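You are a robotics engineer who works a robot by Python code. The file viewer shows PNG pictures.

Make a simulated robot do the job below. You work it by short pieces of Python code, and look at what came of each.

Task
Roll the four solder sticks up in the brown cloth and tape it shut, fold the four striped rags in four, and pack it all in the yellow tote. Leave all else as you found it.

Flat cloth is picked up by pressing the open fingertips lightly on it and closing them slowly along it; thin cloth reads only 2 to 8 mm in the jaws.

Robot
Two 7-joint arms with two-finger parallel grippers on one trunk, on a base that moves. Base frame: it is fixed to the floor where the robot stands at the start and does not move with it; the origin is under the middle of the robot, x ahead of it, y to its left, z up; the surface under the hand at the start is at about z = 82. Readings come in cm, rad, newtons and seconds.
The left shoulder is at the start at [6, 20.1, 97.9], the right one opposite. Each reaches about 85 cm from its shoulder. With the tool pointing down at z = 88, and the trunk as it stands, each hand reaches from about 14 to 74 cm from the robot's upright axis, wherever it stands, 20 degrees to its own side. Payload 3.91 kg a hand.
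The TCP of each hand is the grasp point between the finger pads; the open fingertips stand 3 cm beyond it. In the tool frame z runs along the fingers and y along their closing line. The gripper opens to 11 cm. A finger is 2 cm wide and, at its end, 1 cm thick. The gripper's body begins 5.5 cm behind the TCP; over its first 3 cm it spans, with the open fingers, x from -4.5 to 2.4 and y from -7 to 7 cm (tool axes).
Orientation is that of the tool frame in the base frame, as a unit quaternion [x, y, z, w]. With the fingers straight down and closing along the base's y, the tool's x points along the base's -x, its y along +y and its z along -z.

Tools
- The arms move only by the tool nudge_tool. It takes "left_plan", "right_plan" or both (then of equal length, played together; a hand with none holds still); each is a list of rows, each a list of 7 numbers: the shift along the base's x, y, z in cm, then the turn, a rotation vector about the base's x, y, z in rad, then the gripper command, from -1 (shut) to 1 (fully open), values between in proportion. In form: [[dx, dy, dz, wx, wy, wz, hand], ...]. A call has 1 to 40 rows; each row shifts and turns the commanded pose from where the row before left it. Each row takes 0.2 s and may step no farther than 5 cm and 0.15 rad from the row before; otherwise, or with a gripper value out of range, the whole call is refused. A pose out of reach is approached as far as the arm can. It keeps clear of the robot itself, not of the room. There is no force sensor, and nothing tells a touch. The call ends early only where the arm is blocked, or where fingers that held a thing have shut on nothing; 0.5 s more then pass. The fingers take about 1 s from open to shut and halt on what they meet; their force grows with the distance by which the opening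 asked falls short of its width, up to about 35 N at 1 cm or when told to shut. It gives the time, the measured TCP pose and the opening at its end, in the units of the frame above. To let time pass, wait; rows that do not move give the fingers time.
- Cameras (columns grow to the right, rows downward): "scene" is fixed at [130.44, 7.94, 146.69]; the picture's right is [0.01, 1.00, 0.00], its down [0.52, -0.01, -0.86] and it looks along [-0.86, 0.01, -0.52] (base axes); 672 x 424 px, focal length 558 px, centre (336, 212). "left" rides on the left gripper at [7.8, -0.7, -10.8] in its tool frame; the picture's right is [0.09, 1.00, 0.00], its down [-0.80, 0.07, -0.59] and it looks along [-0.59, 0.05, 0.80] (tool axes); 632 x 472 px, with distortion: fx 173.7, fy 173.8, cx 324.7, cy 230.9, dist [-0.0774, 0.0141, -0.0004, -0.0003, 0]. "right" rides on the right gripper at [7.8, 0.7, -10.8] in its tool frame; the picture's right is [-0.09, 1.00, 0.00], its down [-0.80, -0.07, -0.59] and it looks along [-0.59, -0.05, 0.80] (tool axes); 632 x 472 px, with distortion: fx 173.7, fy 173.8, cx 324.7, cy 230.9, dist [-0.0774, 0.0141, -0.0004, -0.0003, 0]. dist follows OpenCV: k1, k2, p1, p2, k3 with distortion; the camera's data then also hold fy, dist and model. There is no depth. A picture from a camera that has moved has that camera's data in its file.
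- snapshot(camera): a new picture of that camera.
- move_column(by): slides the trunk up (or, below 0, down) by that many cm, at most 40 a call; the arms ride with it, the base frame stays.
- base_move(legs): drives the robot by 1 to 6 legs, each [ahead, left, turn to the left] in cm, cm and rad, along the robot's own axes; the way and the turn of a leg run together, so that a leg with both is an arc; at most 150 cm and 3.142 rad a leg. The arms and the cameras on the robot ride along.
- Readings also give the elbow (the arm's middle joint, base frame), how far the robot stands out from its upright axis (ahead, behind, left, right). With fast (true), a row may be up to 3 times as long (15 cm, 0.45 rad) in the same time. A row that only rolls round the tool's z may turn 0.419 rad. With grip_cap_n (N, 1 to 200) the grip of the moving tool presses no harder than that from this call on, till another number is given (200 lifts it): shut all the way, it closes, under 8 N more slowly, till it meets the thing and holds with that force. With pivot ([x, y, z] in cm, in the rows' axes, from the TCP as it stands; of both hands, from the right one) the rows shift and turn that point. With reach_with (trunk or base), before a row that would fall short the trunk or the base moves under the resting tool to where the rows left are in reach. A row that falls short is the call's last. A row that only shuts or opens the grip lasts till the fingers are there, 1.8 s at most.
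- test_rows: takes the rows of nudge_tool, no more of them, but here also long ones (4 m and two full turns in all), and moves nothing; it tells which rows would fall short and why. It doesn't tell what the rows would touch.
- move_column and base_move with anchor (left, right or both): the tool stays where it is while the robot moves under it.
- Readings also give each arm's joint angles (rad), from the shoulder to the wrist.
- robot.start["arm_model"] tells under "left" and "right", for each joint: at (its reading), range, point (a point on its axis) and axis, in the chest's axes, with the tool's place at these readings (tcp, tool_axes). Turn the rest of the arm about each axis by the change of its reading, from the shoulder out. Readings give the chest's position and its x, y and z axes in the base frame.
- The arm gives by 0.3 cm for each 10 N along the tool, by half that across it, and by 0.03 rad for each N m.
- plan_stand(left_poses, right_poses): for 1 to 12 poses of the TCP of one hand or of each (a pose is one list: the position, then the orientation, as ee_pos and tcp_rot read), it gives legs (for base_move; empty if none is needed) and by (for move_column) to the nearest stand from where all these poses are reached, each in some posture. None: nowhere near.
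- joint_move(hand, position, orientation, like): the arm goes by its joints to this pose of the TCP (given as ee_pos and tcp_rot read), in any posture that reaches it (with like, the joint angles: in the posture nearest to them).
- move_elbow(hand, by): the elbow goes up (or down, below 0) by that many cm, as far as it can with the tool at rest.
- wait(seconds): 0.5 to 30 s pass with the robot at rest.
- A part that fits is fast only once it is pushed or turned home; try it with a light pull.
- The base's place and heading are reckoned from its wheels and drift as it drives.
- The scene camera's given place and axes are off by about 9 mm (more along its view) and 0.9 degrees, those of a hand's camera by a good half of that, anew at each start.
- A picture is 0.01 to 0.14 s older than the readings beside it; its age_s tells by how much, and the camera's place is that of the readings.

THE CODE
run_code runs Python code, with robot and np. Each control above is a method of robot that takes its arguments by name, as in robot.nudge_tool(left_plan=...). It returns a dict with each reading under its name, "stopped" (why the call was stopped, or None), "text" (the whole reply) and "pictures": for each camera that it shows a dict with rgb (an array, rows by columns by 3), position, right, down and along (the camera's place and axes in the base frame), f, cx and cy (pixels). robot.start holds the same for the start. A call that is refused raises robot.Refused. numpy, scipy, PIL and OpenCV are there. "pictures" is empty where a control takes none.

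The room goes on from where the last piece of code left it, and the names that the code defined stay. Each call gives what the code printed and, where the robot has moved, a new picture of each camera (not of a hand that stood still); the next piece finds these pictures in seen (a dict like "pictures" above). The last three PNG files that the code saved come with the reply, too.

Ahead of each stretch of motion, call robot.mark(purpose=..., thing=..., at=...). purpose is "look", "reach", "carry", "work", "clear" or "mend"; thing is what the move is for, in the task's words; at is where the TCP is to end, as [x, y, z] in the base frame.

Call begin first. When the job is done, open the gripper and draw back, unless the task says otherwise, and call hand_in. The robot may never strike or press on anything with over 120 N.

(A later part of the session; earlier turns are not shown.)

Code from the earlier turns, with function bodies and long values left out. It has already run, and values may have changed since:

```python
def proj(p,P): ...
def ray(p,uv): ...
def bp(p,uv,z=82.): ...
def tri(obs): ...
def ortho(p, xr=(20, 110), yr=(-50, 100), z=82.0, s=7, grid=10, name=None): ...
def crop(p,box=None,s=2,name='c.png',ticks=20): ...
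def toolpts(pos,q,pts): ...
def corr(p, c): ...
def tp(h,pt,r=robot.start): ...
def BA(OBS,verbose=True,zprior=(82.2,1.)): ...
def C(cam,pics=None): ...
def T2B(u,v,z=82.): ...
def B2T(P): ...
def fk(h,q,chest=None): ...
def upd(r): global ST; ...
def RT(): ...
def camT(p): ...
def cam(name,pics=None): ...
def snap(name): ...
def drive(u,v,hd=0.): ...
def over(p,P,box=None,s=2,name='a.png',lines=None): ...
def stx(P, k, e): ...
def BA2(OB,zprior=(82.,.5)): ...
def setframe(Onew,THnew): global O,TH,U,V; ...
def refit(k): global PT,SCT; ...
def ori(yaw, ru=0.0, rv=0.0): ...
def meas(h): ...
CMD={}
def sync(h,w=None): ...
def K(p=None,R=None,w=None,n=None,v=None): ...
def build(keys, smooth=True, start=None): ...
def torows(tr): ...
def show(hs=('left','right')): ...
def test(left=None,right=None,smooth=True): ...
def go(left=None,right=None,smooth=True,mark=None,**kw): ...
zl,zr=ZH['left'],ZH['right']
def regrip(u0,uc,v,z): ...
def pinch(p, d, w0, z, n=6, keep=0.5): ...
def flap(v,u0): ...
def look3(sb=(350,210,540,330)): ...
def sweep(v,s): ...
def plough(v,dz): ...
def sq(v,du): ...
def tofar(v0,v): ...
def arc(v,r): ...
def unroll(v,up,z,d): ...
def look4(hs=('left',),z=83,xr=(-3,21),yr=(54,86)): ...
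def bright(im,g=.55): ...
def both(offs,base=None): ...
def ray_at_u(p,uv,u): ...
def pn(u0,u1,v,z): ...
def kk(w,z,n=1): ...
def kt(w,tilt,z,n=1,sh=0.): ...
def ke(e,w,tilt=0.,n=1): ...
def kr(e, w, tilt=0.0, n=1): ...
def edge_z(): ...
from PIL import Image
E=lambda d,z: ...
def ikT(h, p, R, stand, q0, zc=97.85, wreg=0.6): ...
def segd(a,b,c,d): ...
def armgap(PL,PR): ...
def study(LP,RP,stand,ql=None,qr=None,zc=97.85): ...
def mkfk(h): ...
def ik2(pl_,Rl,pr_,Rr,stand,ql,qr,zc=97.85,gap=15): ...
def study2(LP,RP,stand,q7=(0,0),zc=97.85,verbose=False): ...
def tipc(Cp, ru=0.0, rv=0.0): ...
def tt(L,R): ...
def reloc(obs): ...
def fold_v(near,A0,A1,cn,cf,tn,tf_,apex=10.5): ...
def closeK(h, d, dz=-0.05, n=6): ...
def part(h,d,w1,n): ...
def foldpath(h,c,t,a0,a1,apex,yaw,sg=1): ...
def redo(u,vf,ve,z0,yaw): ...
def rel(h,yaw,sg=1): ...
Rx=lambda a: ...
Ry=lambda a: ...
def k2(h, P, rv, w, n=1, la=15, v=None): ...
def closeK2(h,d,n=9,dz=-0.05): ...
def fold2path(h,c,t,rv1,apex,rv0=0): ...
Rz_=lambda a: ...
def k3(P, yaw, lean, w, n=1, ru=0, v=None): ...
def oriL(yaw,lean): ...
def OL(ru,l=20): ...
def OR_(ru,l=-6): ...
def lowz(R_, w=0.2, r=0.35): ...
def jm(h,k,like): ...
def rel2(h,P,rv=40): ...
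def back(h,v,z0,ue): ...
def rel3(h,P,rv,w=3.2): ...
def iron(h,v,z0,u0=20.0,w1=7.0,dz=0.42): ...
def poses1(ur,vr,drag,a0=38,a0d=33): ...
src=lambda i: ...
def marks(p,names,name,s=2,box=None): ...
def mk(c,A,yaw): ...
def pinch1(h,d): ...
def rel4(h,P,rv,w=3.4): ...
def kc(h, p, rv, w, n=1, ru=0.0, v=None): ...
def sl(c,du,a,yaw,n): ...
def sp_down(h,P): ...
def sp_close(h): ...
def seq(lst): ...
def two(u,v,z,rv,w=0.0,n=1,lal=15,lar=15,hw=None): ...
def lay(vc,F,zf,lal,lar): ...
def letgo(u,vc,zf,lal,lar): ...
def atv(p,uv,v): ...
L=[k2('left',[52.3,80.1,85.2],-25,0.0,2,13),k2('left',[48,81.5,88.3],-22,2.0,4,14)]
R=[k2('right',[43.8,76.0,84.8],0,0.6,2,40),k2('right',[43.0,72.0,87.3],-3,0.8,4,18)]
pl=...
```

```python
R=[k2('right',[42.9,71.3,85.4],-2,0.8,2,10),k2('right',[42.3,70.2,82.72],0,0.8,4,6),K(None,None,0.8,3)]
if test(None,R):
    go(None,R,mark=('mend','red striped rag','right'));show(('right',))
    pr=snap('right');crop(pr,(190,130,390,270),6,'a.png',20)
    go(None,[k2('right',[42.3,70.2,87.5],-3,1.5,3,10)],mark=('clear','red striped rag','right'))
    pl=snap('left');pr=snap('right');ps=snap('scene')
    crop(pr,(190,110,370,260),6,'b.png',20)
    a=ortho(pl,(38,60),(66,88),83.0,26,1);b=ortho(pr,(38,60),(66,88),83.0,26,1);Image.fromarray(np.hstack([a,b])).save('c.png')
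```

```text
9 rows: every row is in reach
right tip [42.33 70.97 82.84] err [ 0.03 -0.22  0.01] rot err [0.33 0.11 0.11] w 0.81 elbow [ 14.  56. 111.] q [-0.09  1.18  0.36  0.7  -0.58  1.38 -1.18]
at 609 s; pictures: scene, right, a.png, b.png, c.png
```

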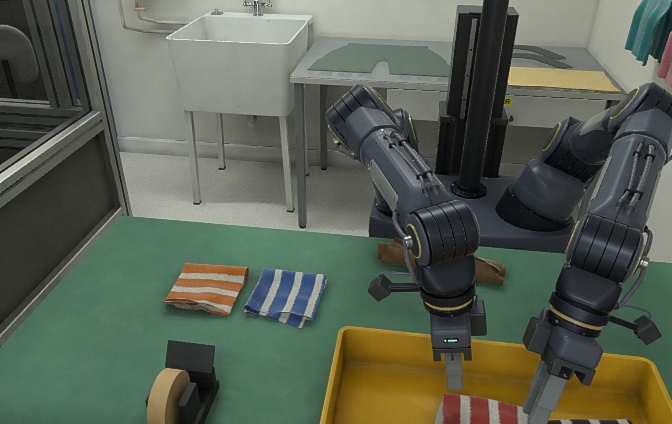

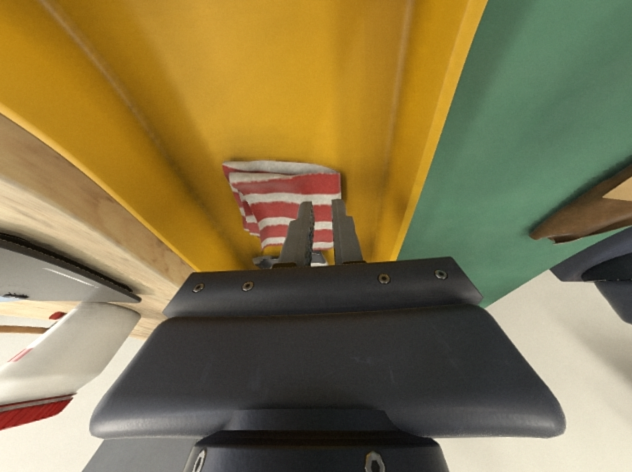

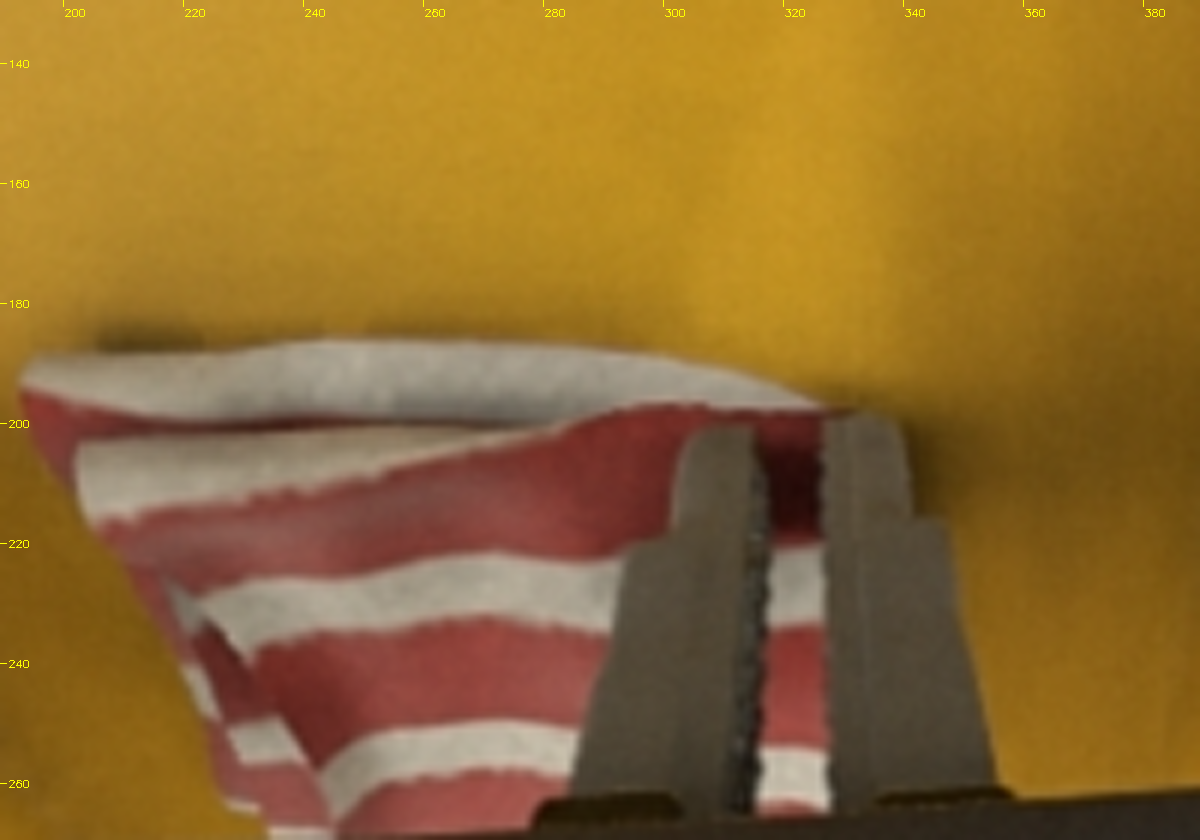

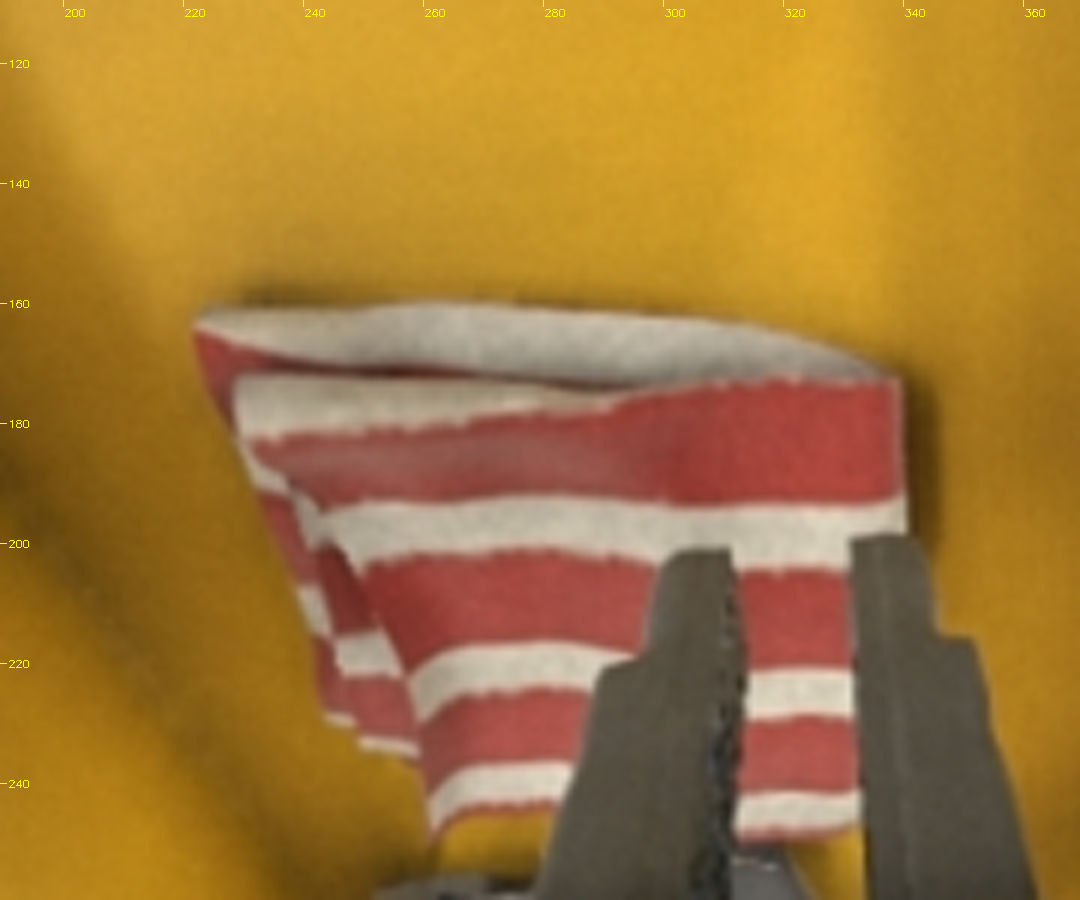

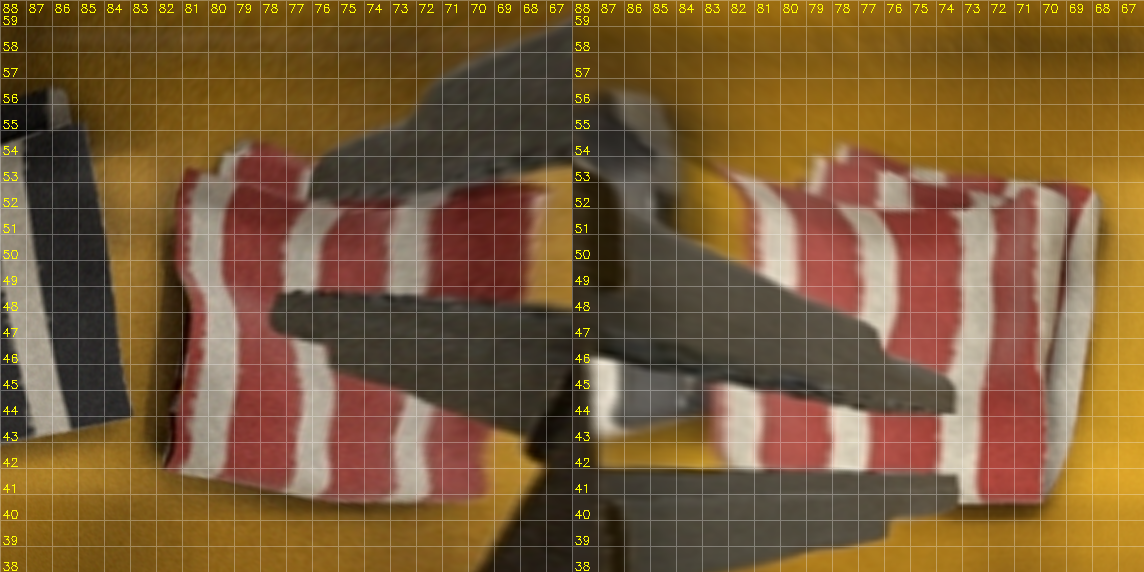

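```python
import re
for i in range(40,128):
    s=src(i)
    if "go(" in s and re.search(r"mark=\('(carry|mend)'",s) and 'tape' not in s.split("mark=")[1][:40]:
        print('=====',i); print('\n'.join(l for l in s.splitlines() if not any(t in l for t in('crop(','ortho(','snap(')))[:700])
crop(ps,(360,220,520,300),8,'a.png',10)
```

```text
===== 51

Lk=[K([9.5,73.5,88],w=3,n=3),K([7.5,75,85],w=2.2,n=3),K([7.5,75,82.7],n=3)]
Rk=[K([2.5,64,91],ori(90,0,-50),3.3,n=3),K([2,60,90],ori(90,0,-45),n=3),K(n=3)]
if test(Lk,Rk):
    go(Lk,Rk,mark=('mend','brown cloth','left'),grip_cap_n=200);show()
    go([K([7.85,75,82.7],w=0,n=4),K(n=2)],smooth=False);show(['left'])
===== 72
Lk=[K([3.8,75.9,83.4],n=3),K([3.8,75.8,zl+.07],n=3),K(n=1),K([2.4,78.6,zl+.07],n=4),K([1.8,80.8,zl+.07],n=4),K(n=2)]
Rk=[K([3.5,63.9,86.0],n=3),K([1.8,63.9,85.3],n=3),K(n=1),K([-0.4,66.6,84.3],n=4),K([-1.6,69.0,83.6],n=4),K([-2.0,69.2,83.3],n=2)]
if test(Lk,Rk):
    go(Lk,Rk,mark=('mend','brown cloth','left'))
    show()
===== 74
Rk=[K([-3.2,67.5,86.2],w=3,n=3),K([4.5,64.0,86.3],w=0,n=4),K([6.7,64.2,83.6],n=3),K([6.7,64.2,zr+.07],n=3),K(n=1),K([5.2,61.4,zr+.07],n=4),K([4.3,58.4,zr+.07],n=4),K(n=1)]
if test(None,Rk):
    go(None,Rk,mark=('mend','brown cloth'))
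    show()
at 609 s; pictures: a.png
```

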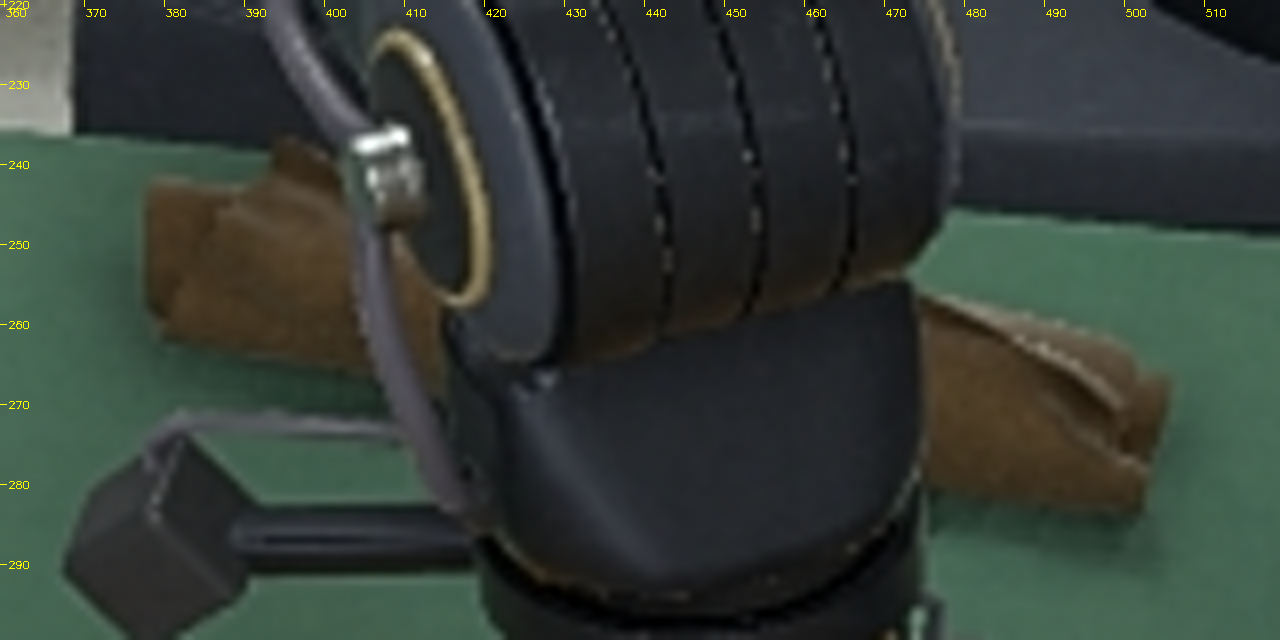

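```python
L=[k2('left',[44.5,81,93],-16,3.0,2,12),K([27,78.5,93.5],ori(-93,-6,-5),6,6),K([9.4,76.4,88.5],ori(-97,-4),8.5,6)]
R=[k2('right',[41,69.8,93],-5,3.0,2,10),K([25,66.5,93.5],ori(87,6),6,6),K([7.9,64.0,88.5],ori(83,4),8.5,6)]
if test(L,R):
    go(L,R,mark=('reach','the taped roll'),grip_cap_n=200);show()
    pl=snap('left');pr=snap('right');ps=snap('scene')
    a=ortho(pl,(0,18),(54,88),84.0,34,1);b=ortho(pr,(0,18),(54,88),84.0,34,1);Image.fromarray(np.vstack([a,b])).save('a.png')
    crop(ps,(360,200,520,300),8,'b.png',10)
```

```text
14 rows: every row is in reach
left tip [ 9.4  76.17 88.44] err [ 0.   -0.23 -0.06] rot err [0.11 0.13 0.02] w 8.5 elbow [ -4. 100. 129.] q [-0.55  0.49  0.22  1.96 -0.38  0.94 -0.69]
right tip [ 7.93 63.79 88.43] err [ 0.03 -0.21 -0.07] rot err [0.37 0.04 0.03] w 8.51 elbow [-12.  46. 129.] q [ 0.09  0.15  0.47  2.21 -0.4   0.94 -0.81]
at 612 s; pictures: scene, right, left, a.png, b.png
```

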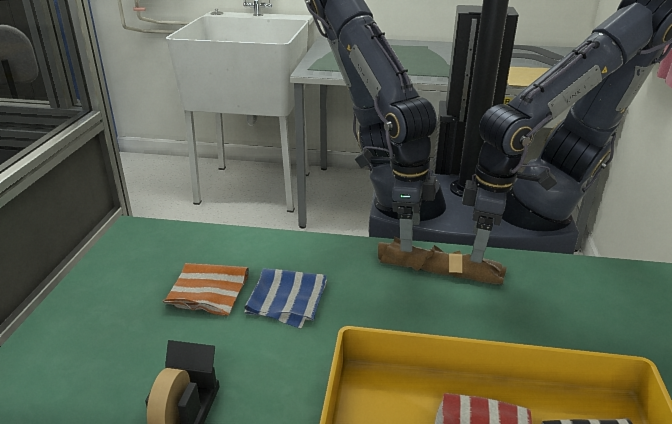

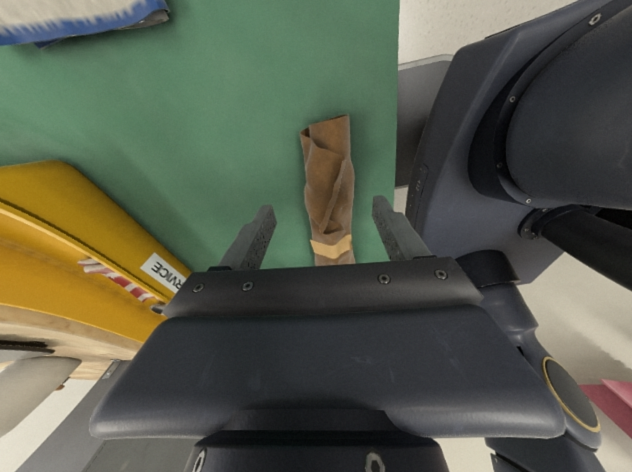

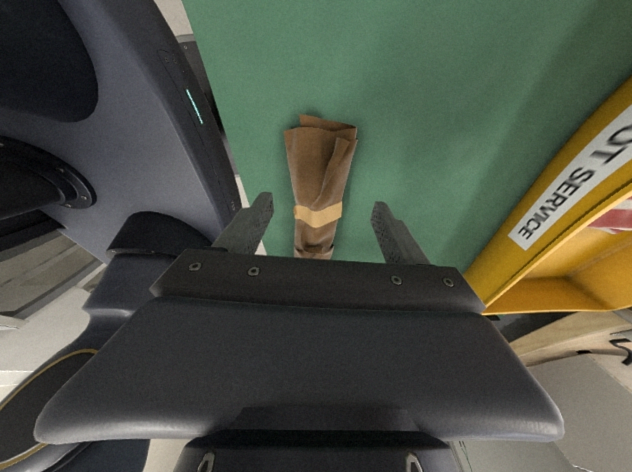

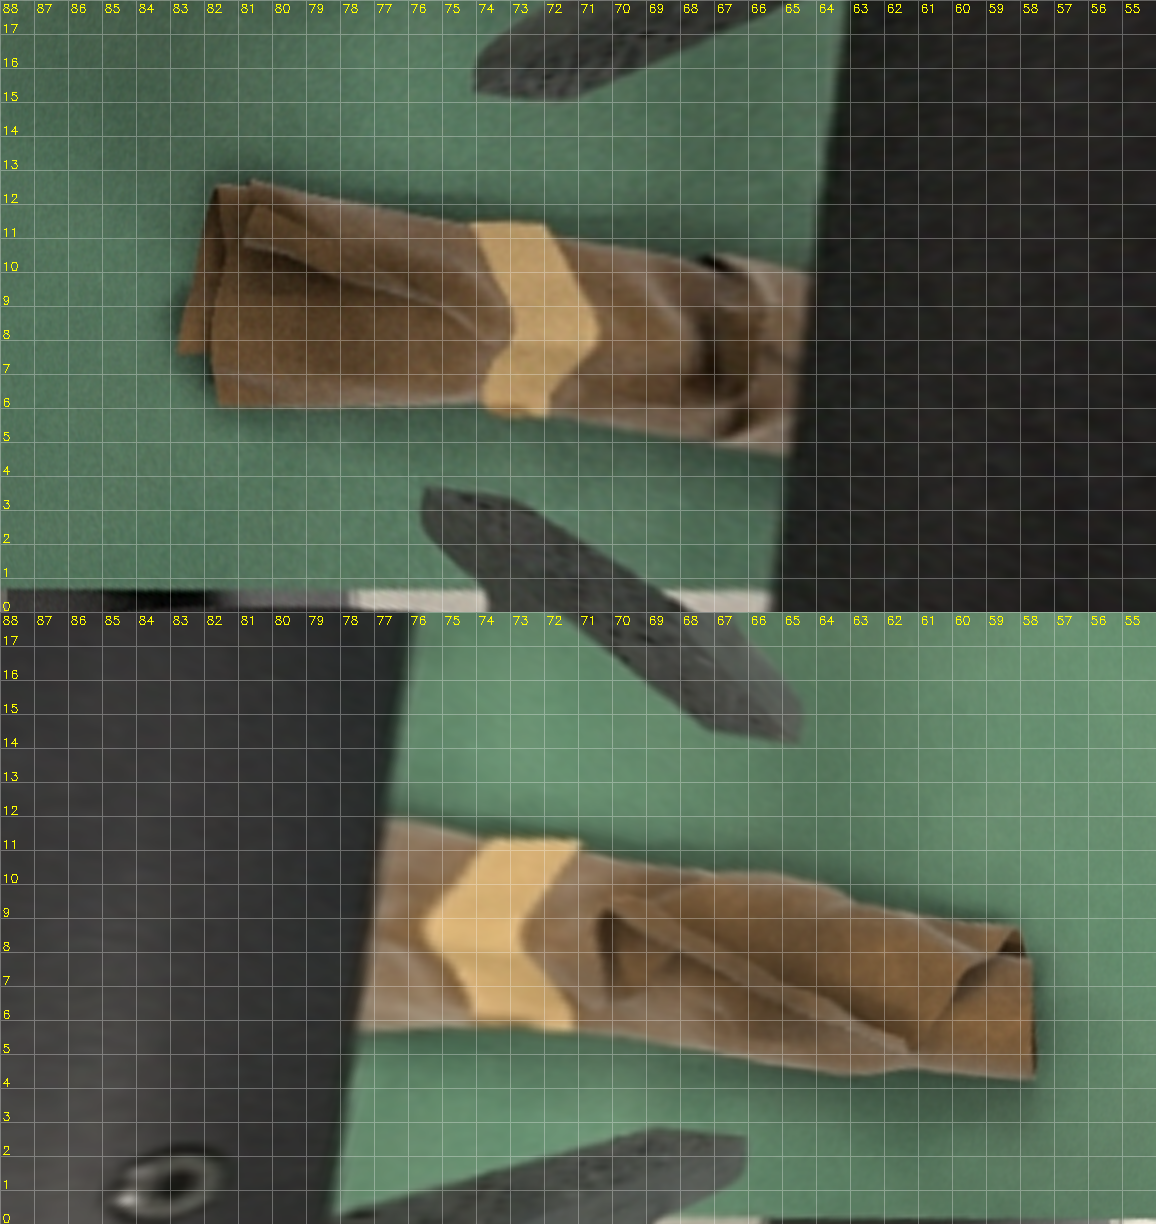

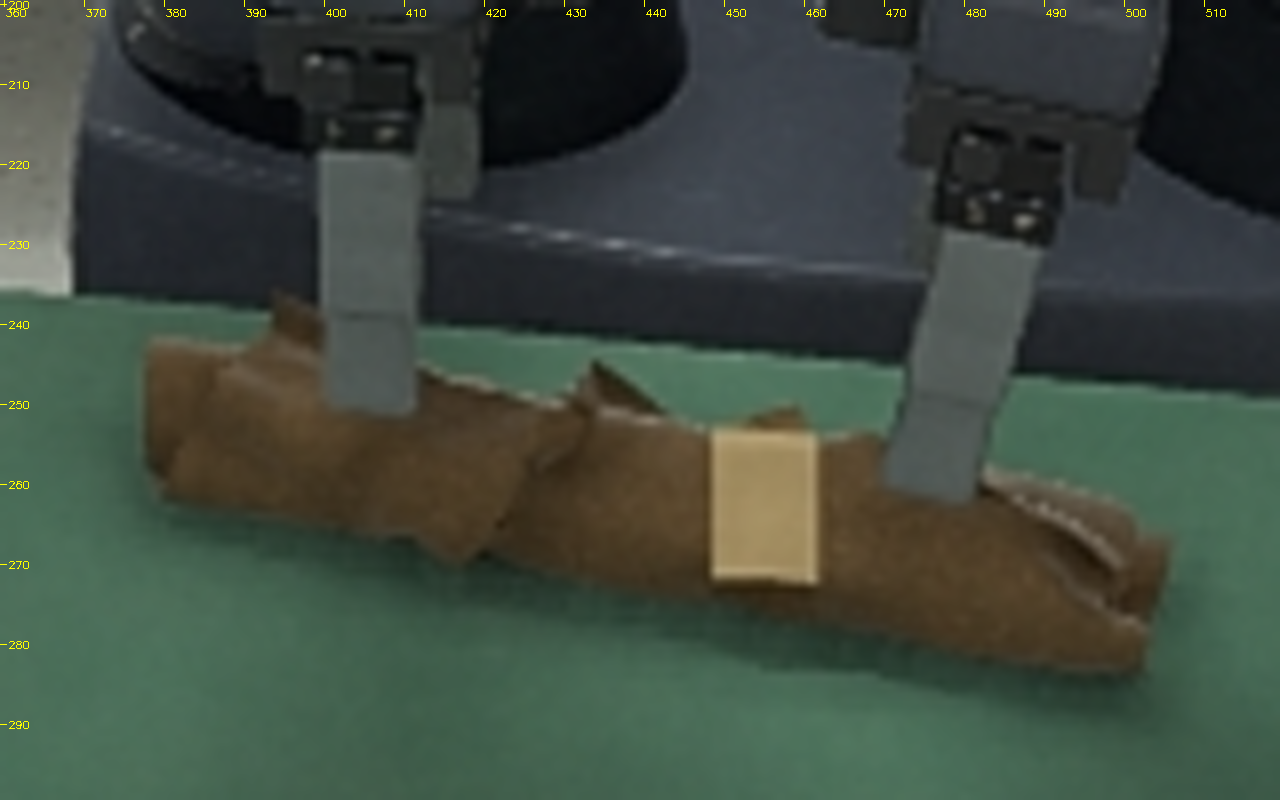

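```python
RL,RR=ori(-98,-3),ori(82,3)
L=[K([8.95,76.2,84.8],RL,8.2,2),K([8.95,76.2,zl+0.4],RL,7.6,3)]
R=[K([7.2,64.3,84.8],RR,8.2,2),K([7.2,64.3,zr+0.45],RR,7.4,3)]
go(L,R,mark=('reach','the taped roll'));show()
go([K(None,None,0,7),K(n=2)],[K(None,None,0,7),K(n=2)],smooth=False,grip_cap_n=200);show()
pl=snap('left');pr=snap('right');ps=snap('scene')
crop(pl,(230,110,420,270),6,'a.png',20);crop(pr,(230,110,420,270),6,'b.png',20);crop(ps,(360,200,520,300),8,'c.png',10)
```

```text
left tip [ 8.97 75.95 82.4 ] err [ 0.02 -0.25 -0.02] rot err [ 0.16 -0.25 -0.2 ] w 7.51 elbow [ -1.  98. 127.] q [-0.57  0.61  0.17  2.03 -0.48  0.76 -0.62]
right tip [ 7.27 64.13 82.42] err [ 0.07 -0.17  0.01] rot err [ 0.24 -0.33  0.03] w 7.42 elbow [ -7.  46. 128.] q [ 0.05  0.3   0.4   2.31 -0.61  0.74 -0.6 ]
left tip [ 8.89 75.99 82.4 ] err [-0.06 -0.21 -0.02] rot err [0.24 0.16 0.04] w 3.92 elbow [ -1.  98. 127.] q [-0.56  0.62  0.17  2.02 -0.47  0.77 -0.62]
right tip [ 7.2  64.17 82.42] err [ 0.   -0.13  0.01] rot err [ 0.32  0.25 -0.11] w 3.89 elbow [ -7.  46. 128.] q [ 0.05  0.3   0.4   2.31 -0.6   0.74 -0.6 ]
at 618 s; pictures: scene, right, left, a.png, b.png, c.png
```

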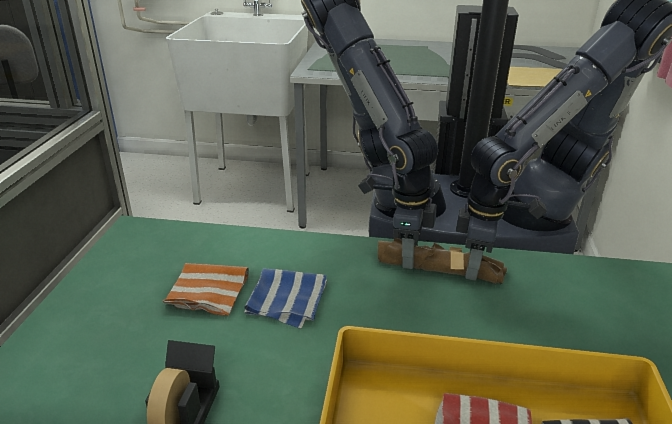

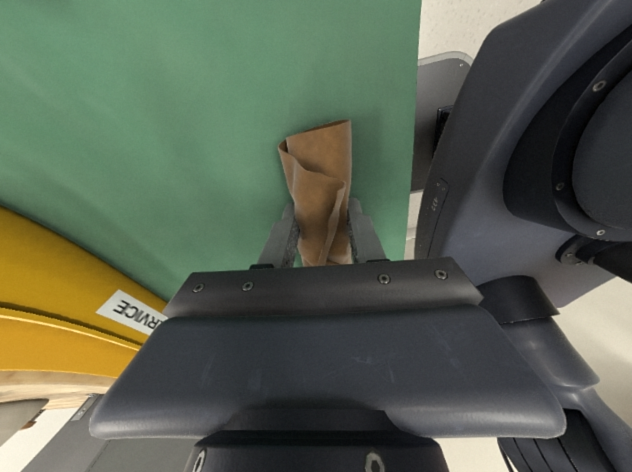

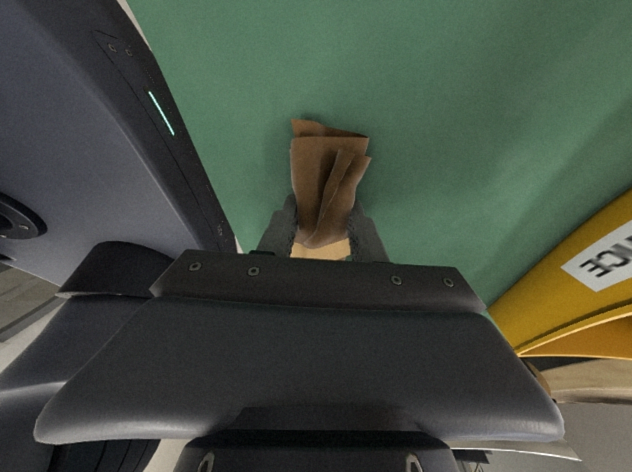

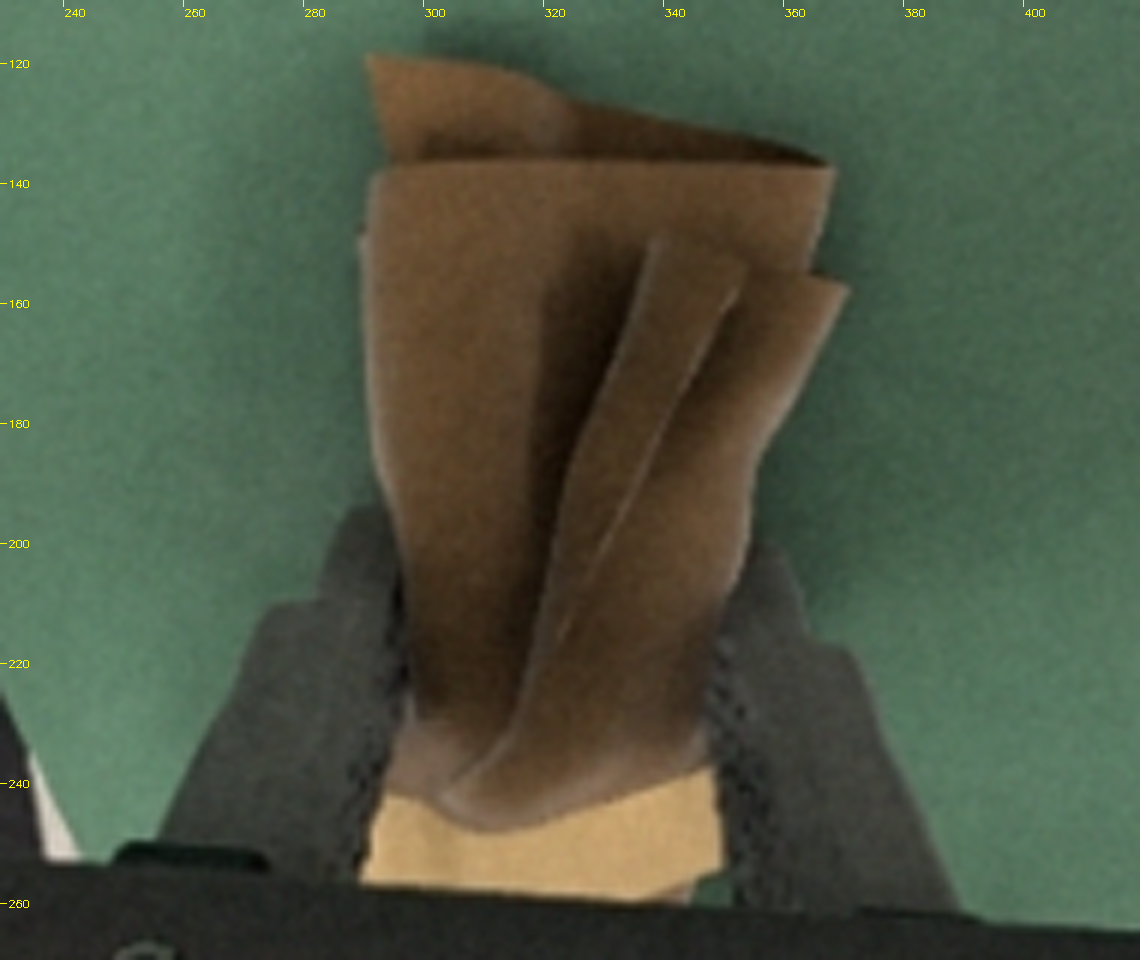

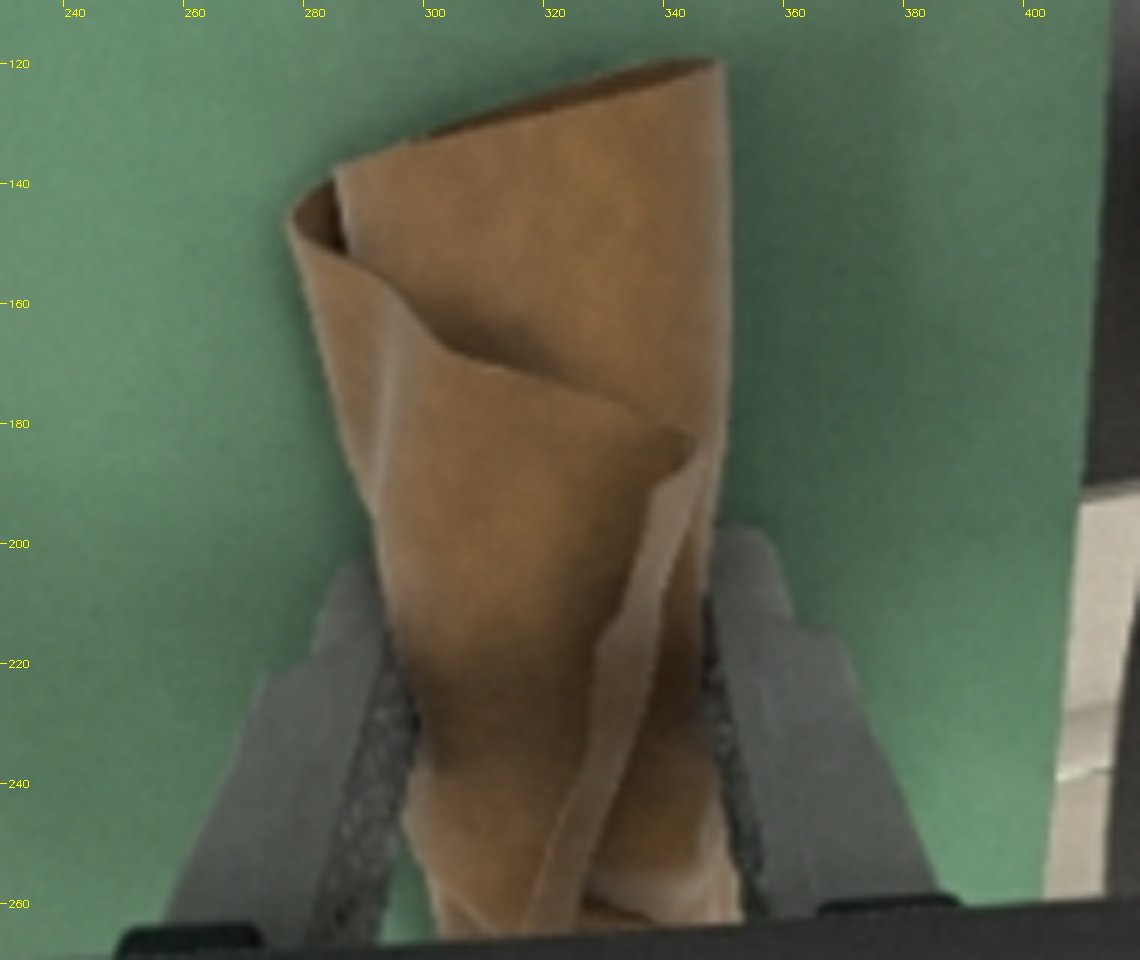

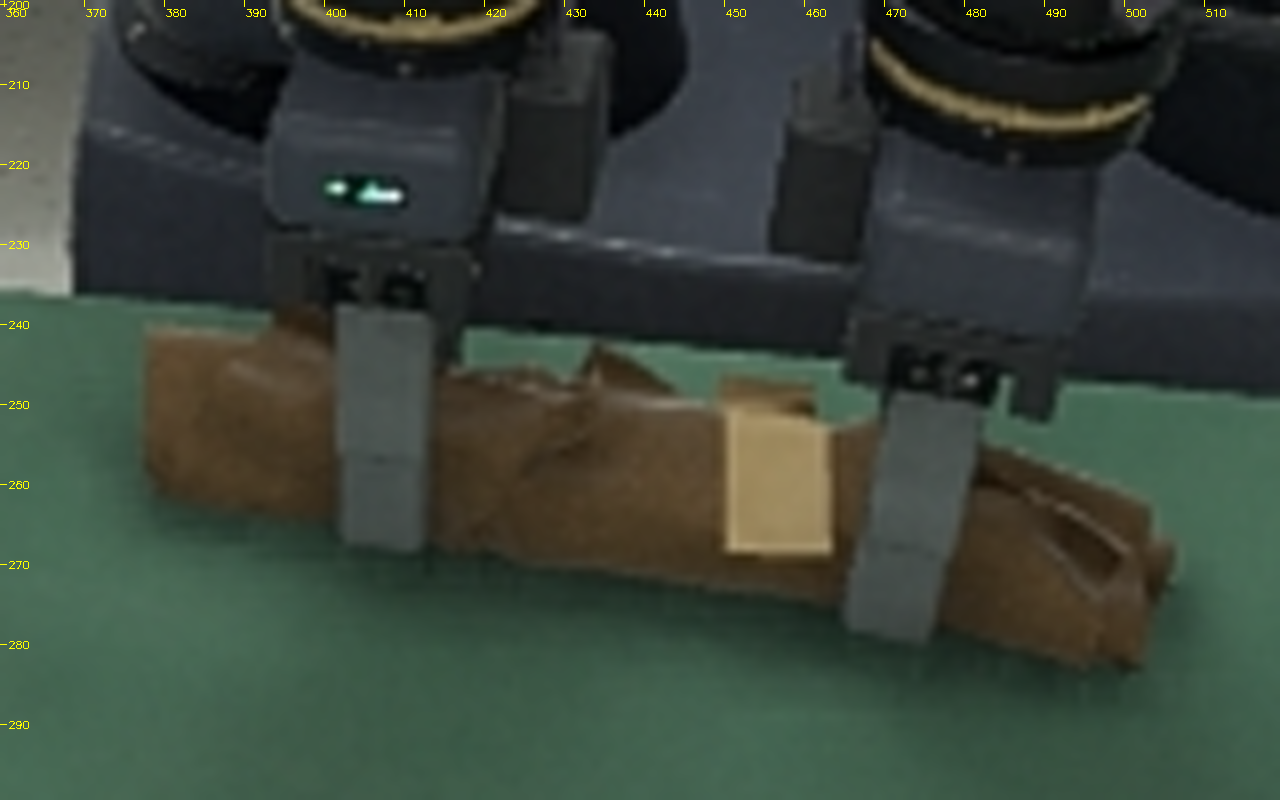

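```python
c0=np.array([8.075,70.25,82.42]);pL0=CMD['left'][0]-c0;pR0=CMD['right'][0]-c0
def rollk(u,v,z,yaw,rv,n,w=0.0):
    M=Ry(rv)@Rz_(yaw);c=np.array([u,v,z])
    return K(c+M@pL0,M@RL,w,n),K(c+M@pR0,M@RR,w,n)
path=[(8.6,70.4,84.6,0.5,0,2),(15,73,90.8,3,-3,3),(28,79,93,6.5,-8,5),(39.5,83,92.3,8.4,-9,4),(40.9,83.3,88,8.4,-6,3),(41.0,83.3,83.8,8.4,-1.5,3),(41.0,83.3,83.05,8.4,-1,2)]
p=[rollk(*a) for a in path];L=[a for a,b in p];R=[b for a,b in p]
if test(L,R):
    go(L,R,mark=('carry','the taped roll'));show()
    pl=snap('left');pr=snap('right');ps=snap('scene')
    crop(pl,(200,90,450,270),5,'a.png',20);crop(pr,(200,90,450,270),5,'b.png',20);crop(ps,(400,300,672,424),5,'c.png',20)
```

```text
22 rows: every row is in reach
left tip [41.1  89.17 83.24] err [ 0.1  -0.14  0.19] rot err [ 0.17 -0.24 -0.17] w 3.89 elbow [ 11. 100. 115.] q [-0.14  1.06  0.11  0.87 -0.42  1.27 -1.25]
right tip [41.14 77.18 83.18] err [ 0.13 -0.1   0.14] rot err [ 0.34 -0.17 -0.24] w 3.83 elbow [ 14.  60. 110.] q [-0.2   1.24  0.41  0.67 -0.68  1.41 -1.04]
at 626 s; pictures: scene, right, left, a.png, b.png, c.png
```

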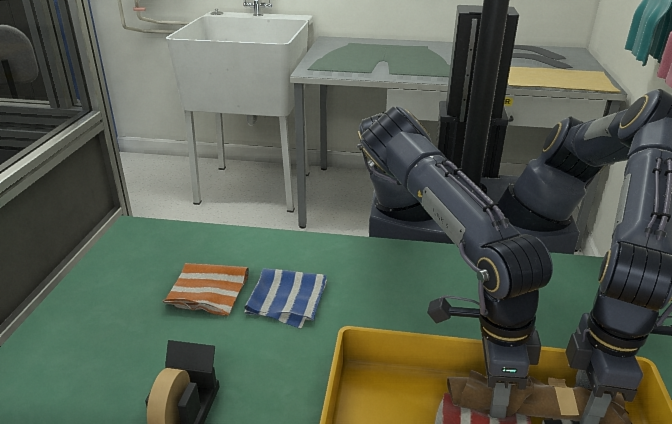

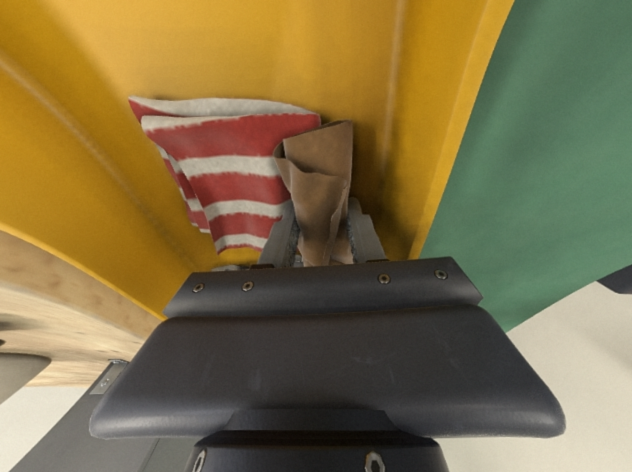

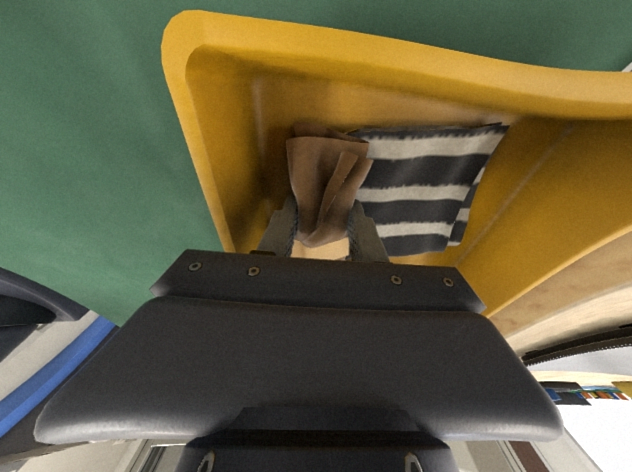

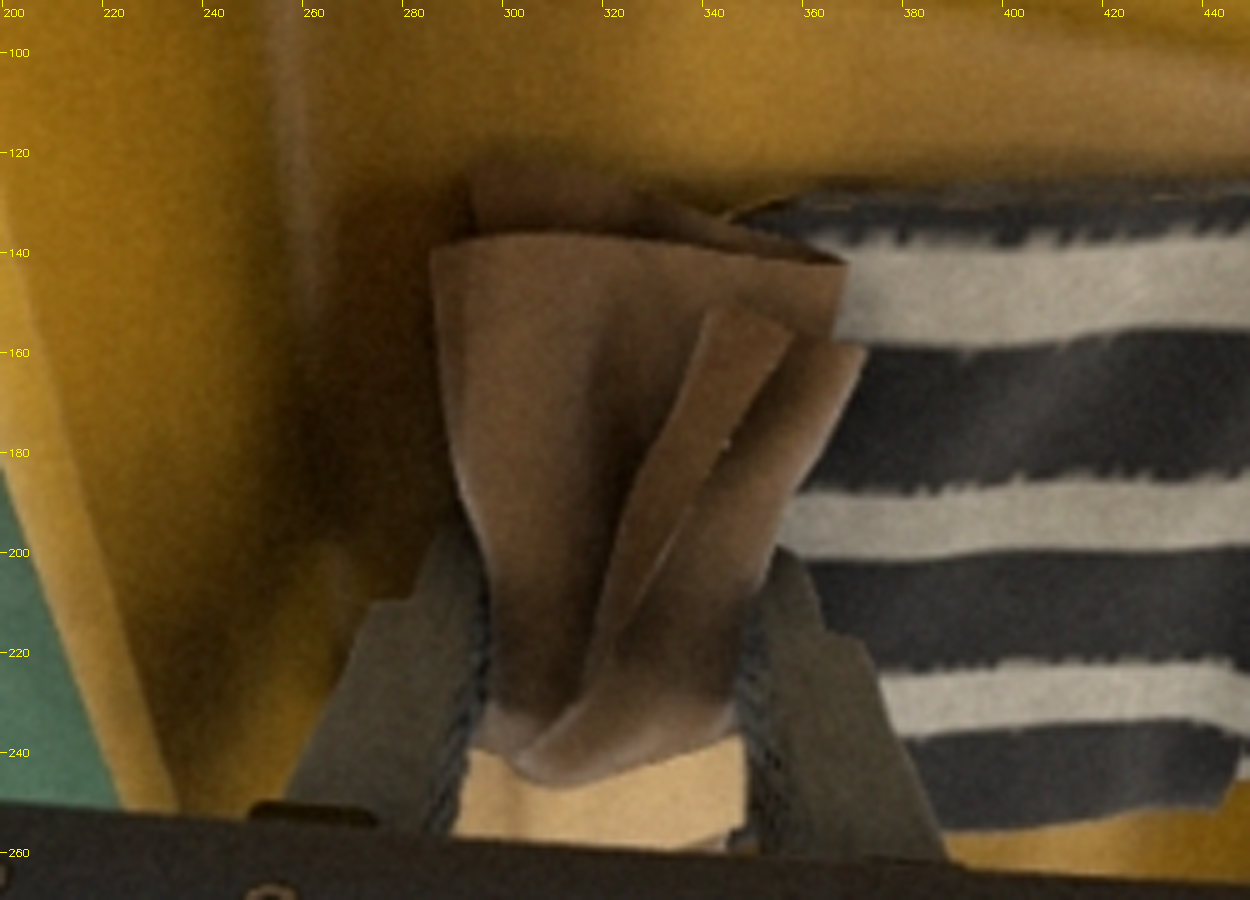

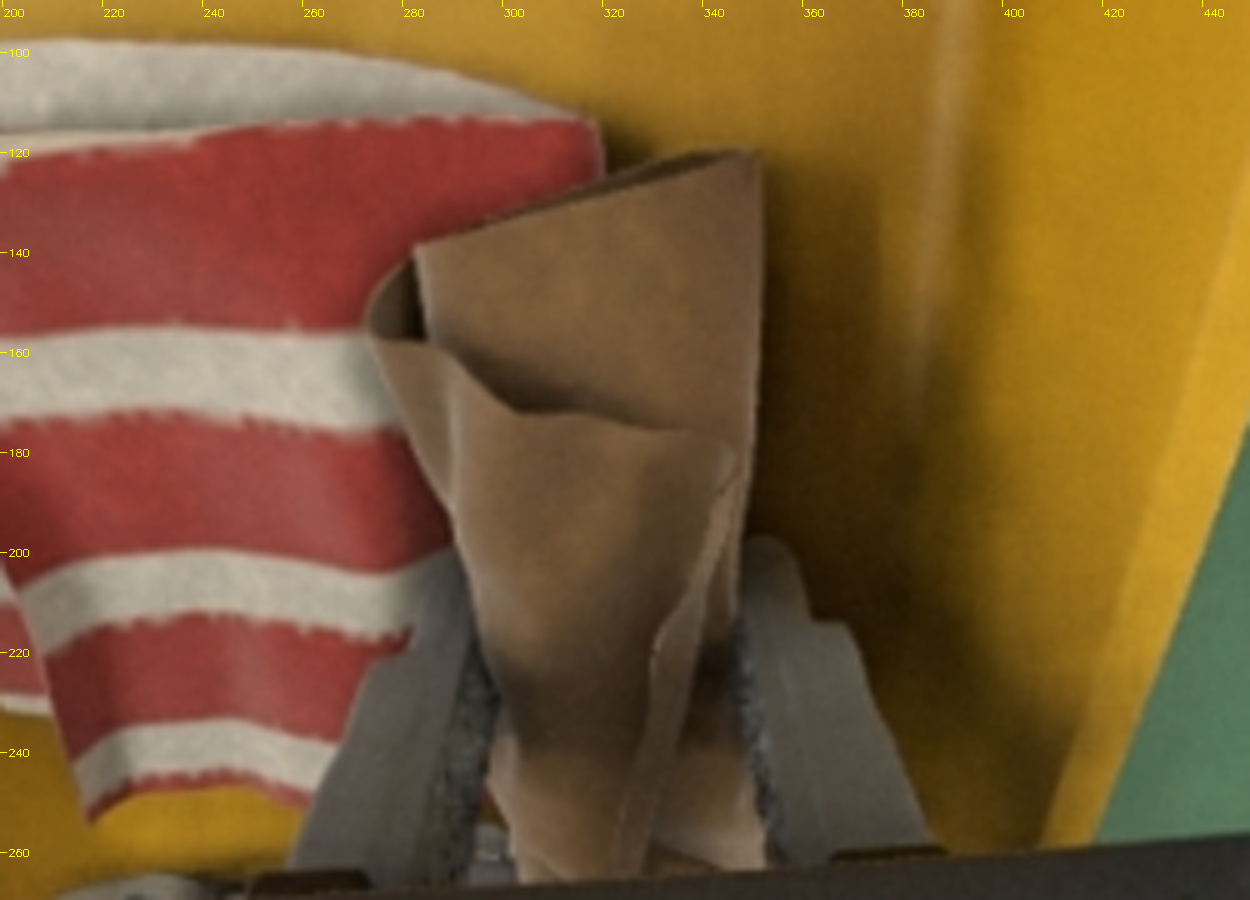

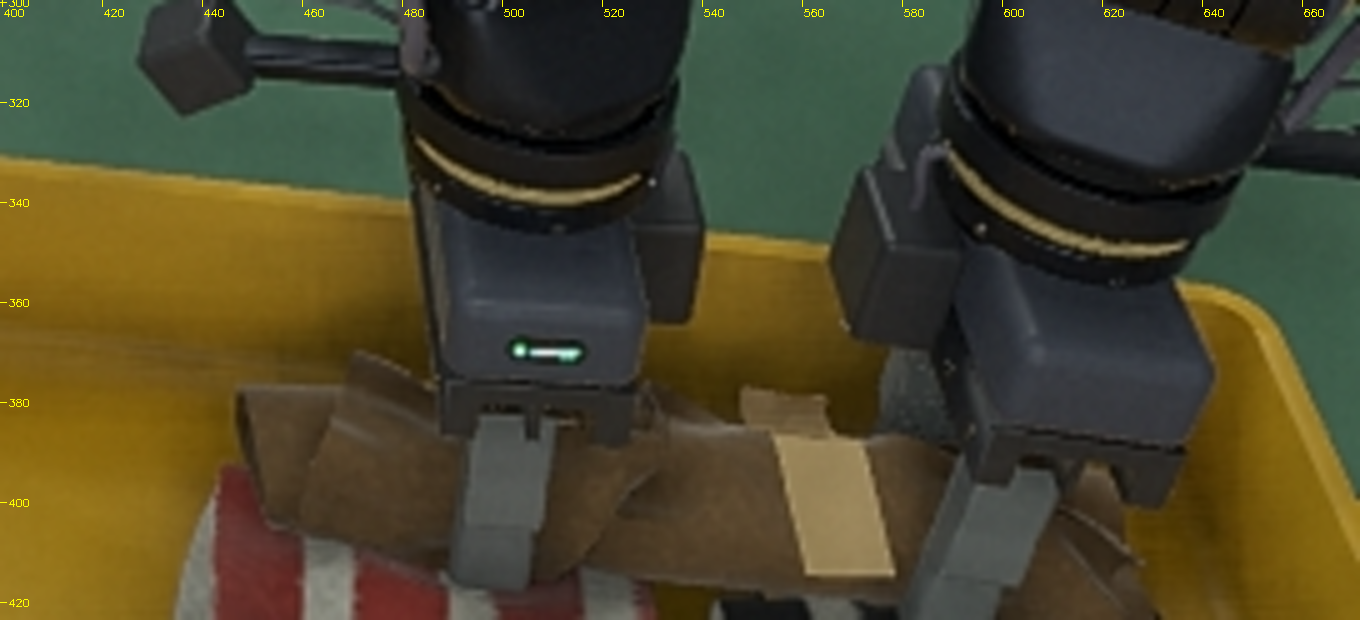

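```python
show()
print(CMD)
import inspect
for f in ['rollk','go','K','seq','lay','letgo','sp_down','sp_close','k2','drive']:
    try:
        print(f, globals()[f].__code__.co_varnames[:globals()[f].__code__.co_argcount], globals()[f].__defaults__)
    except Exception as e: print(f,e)
pl=snap('left'); pr=snap('right'); ps=snap('scene')
from PIL import Image
Image.fromarray(pl['rgb']).resize((1264,944),Image.LANCZOS).save('a.png')
Image.fromarray(pr['rgb']).resize((1264,944),Image.LANCZOS).save('b.png')
Image.fromarray(ps['rgb']).resize((1344,848),Image.LANCZOS).save('c.png')
```

```text
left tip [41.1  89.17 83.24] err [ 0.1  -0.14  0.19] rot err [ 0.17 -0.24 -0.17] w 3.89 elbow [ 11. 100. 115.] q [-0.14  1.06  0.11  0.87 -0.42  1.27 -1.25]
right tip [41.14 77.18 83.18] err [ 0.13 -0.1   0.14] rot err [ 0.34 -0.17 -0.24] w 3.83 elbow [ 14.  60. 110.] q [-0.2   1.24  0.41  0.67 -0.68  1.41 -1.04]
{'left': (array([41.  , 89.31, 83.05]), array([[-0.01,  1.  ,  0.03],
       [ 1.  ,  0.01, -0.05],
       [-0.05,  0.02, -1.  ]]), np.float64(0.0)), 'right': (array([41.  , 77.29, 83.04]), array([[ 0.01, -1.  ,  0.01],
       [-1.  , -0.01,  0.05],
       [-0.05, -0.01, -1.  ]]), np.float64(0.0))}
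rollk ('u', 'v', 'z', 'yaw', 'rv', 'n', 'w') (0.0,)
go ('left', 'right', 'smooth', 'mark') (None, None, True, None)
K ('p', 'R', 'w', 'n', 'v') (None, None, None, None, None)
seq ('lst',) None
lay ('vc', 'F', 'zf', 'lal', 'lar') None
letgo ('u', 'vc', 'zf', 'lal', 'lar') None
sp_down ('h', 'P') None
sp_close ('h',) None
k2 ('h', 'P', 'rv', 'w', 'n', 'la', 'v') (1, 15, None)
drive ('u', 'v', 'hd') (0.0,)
at 629 s; pictures: a.png, b.png, c.png
```

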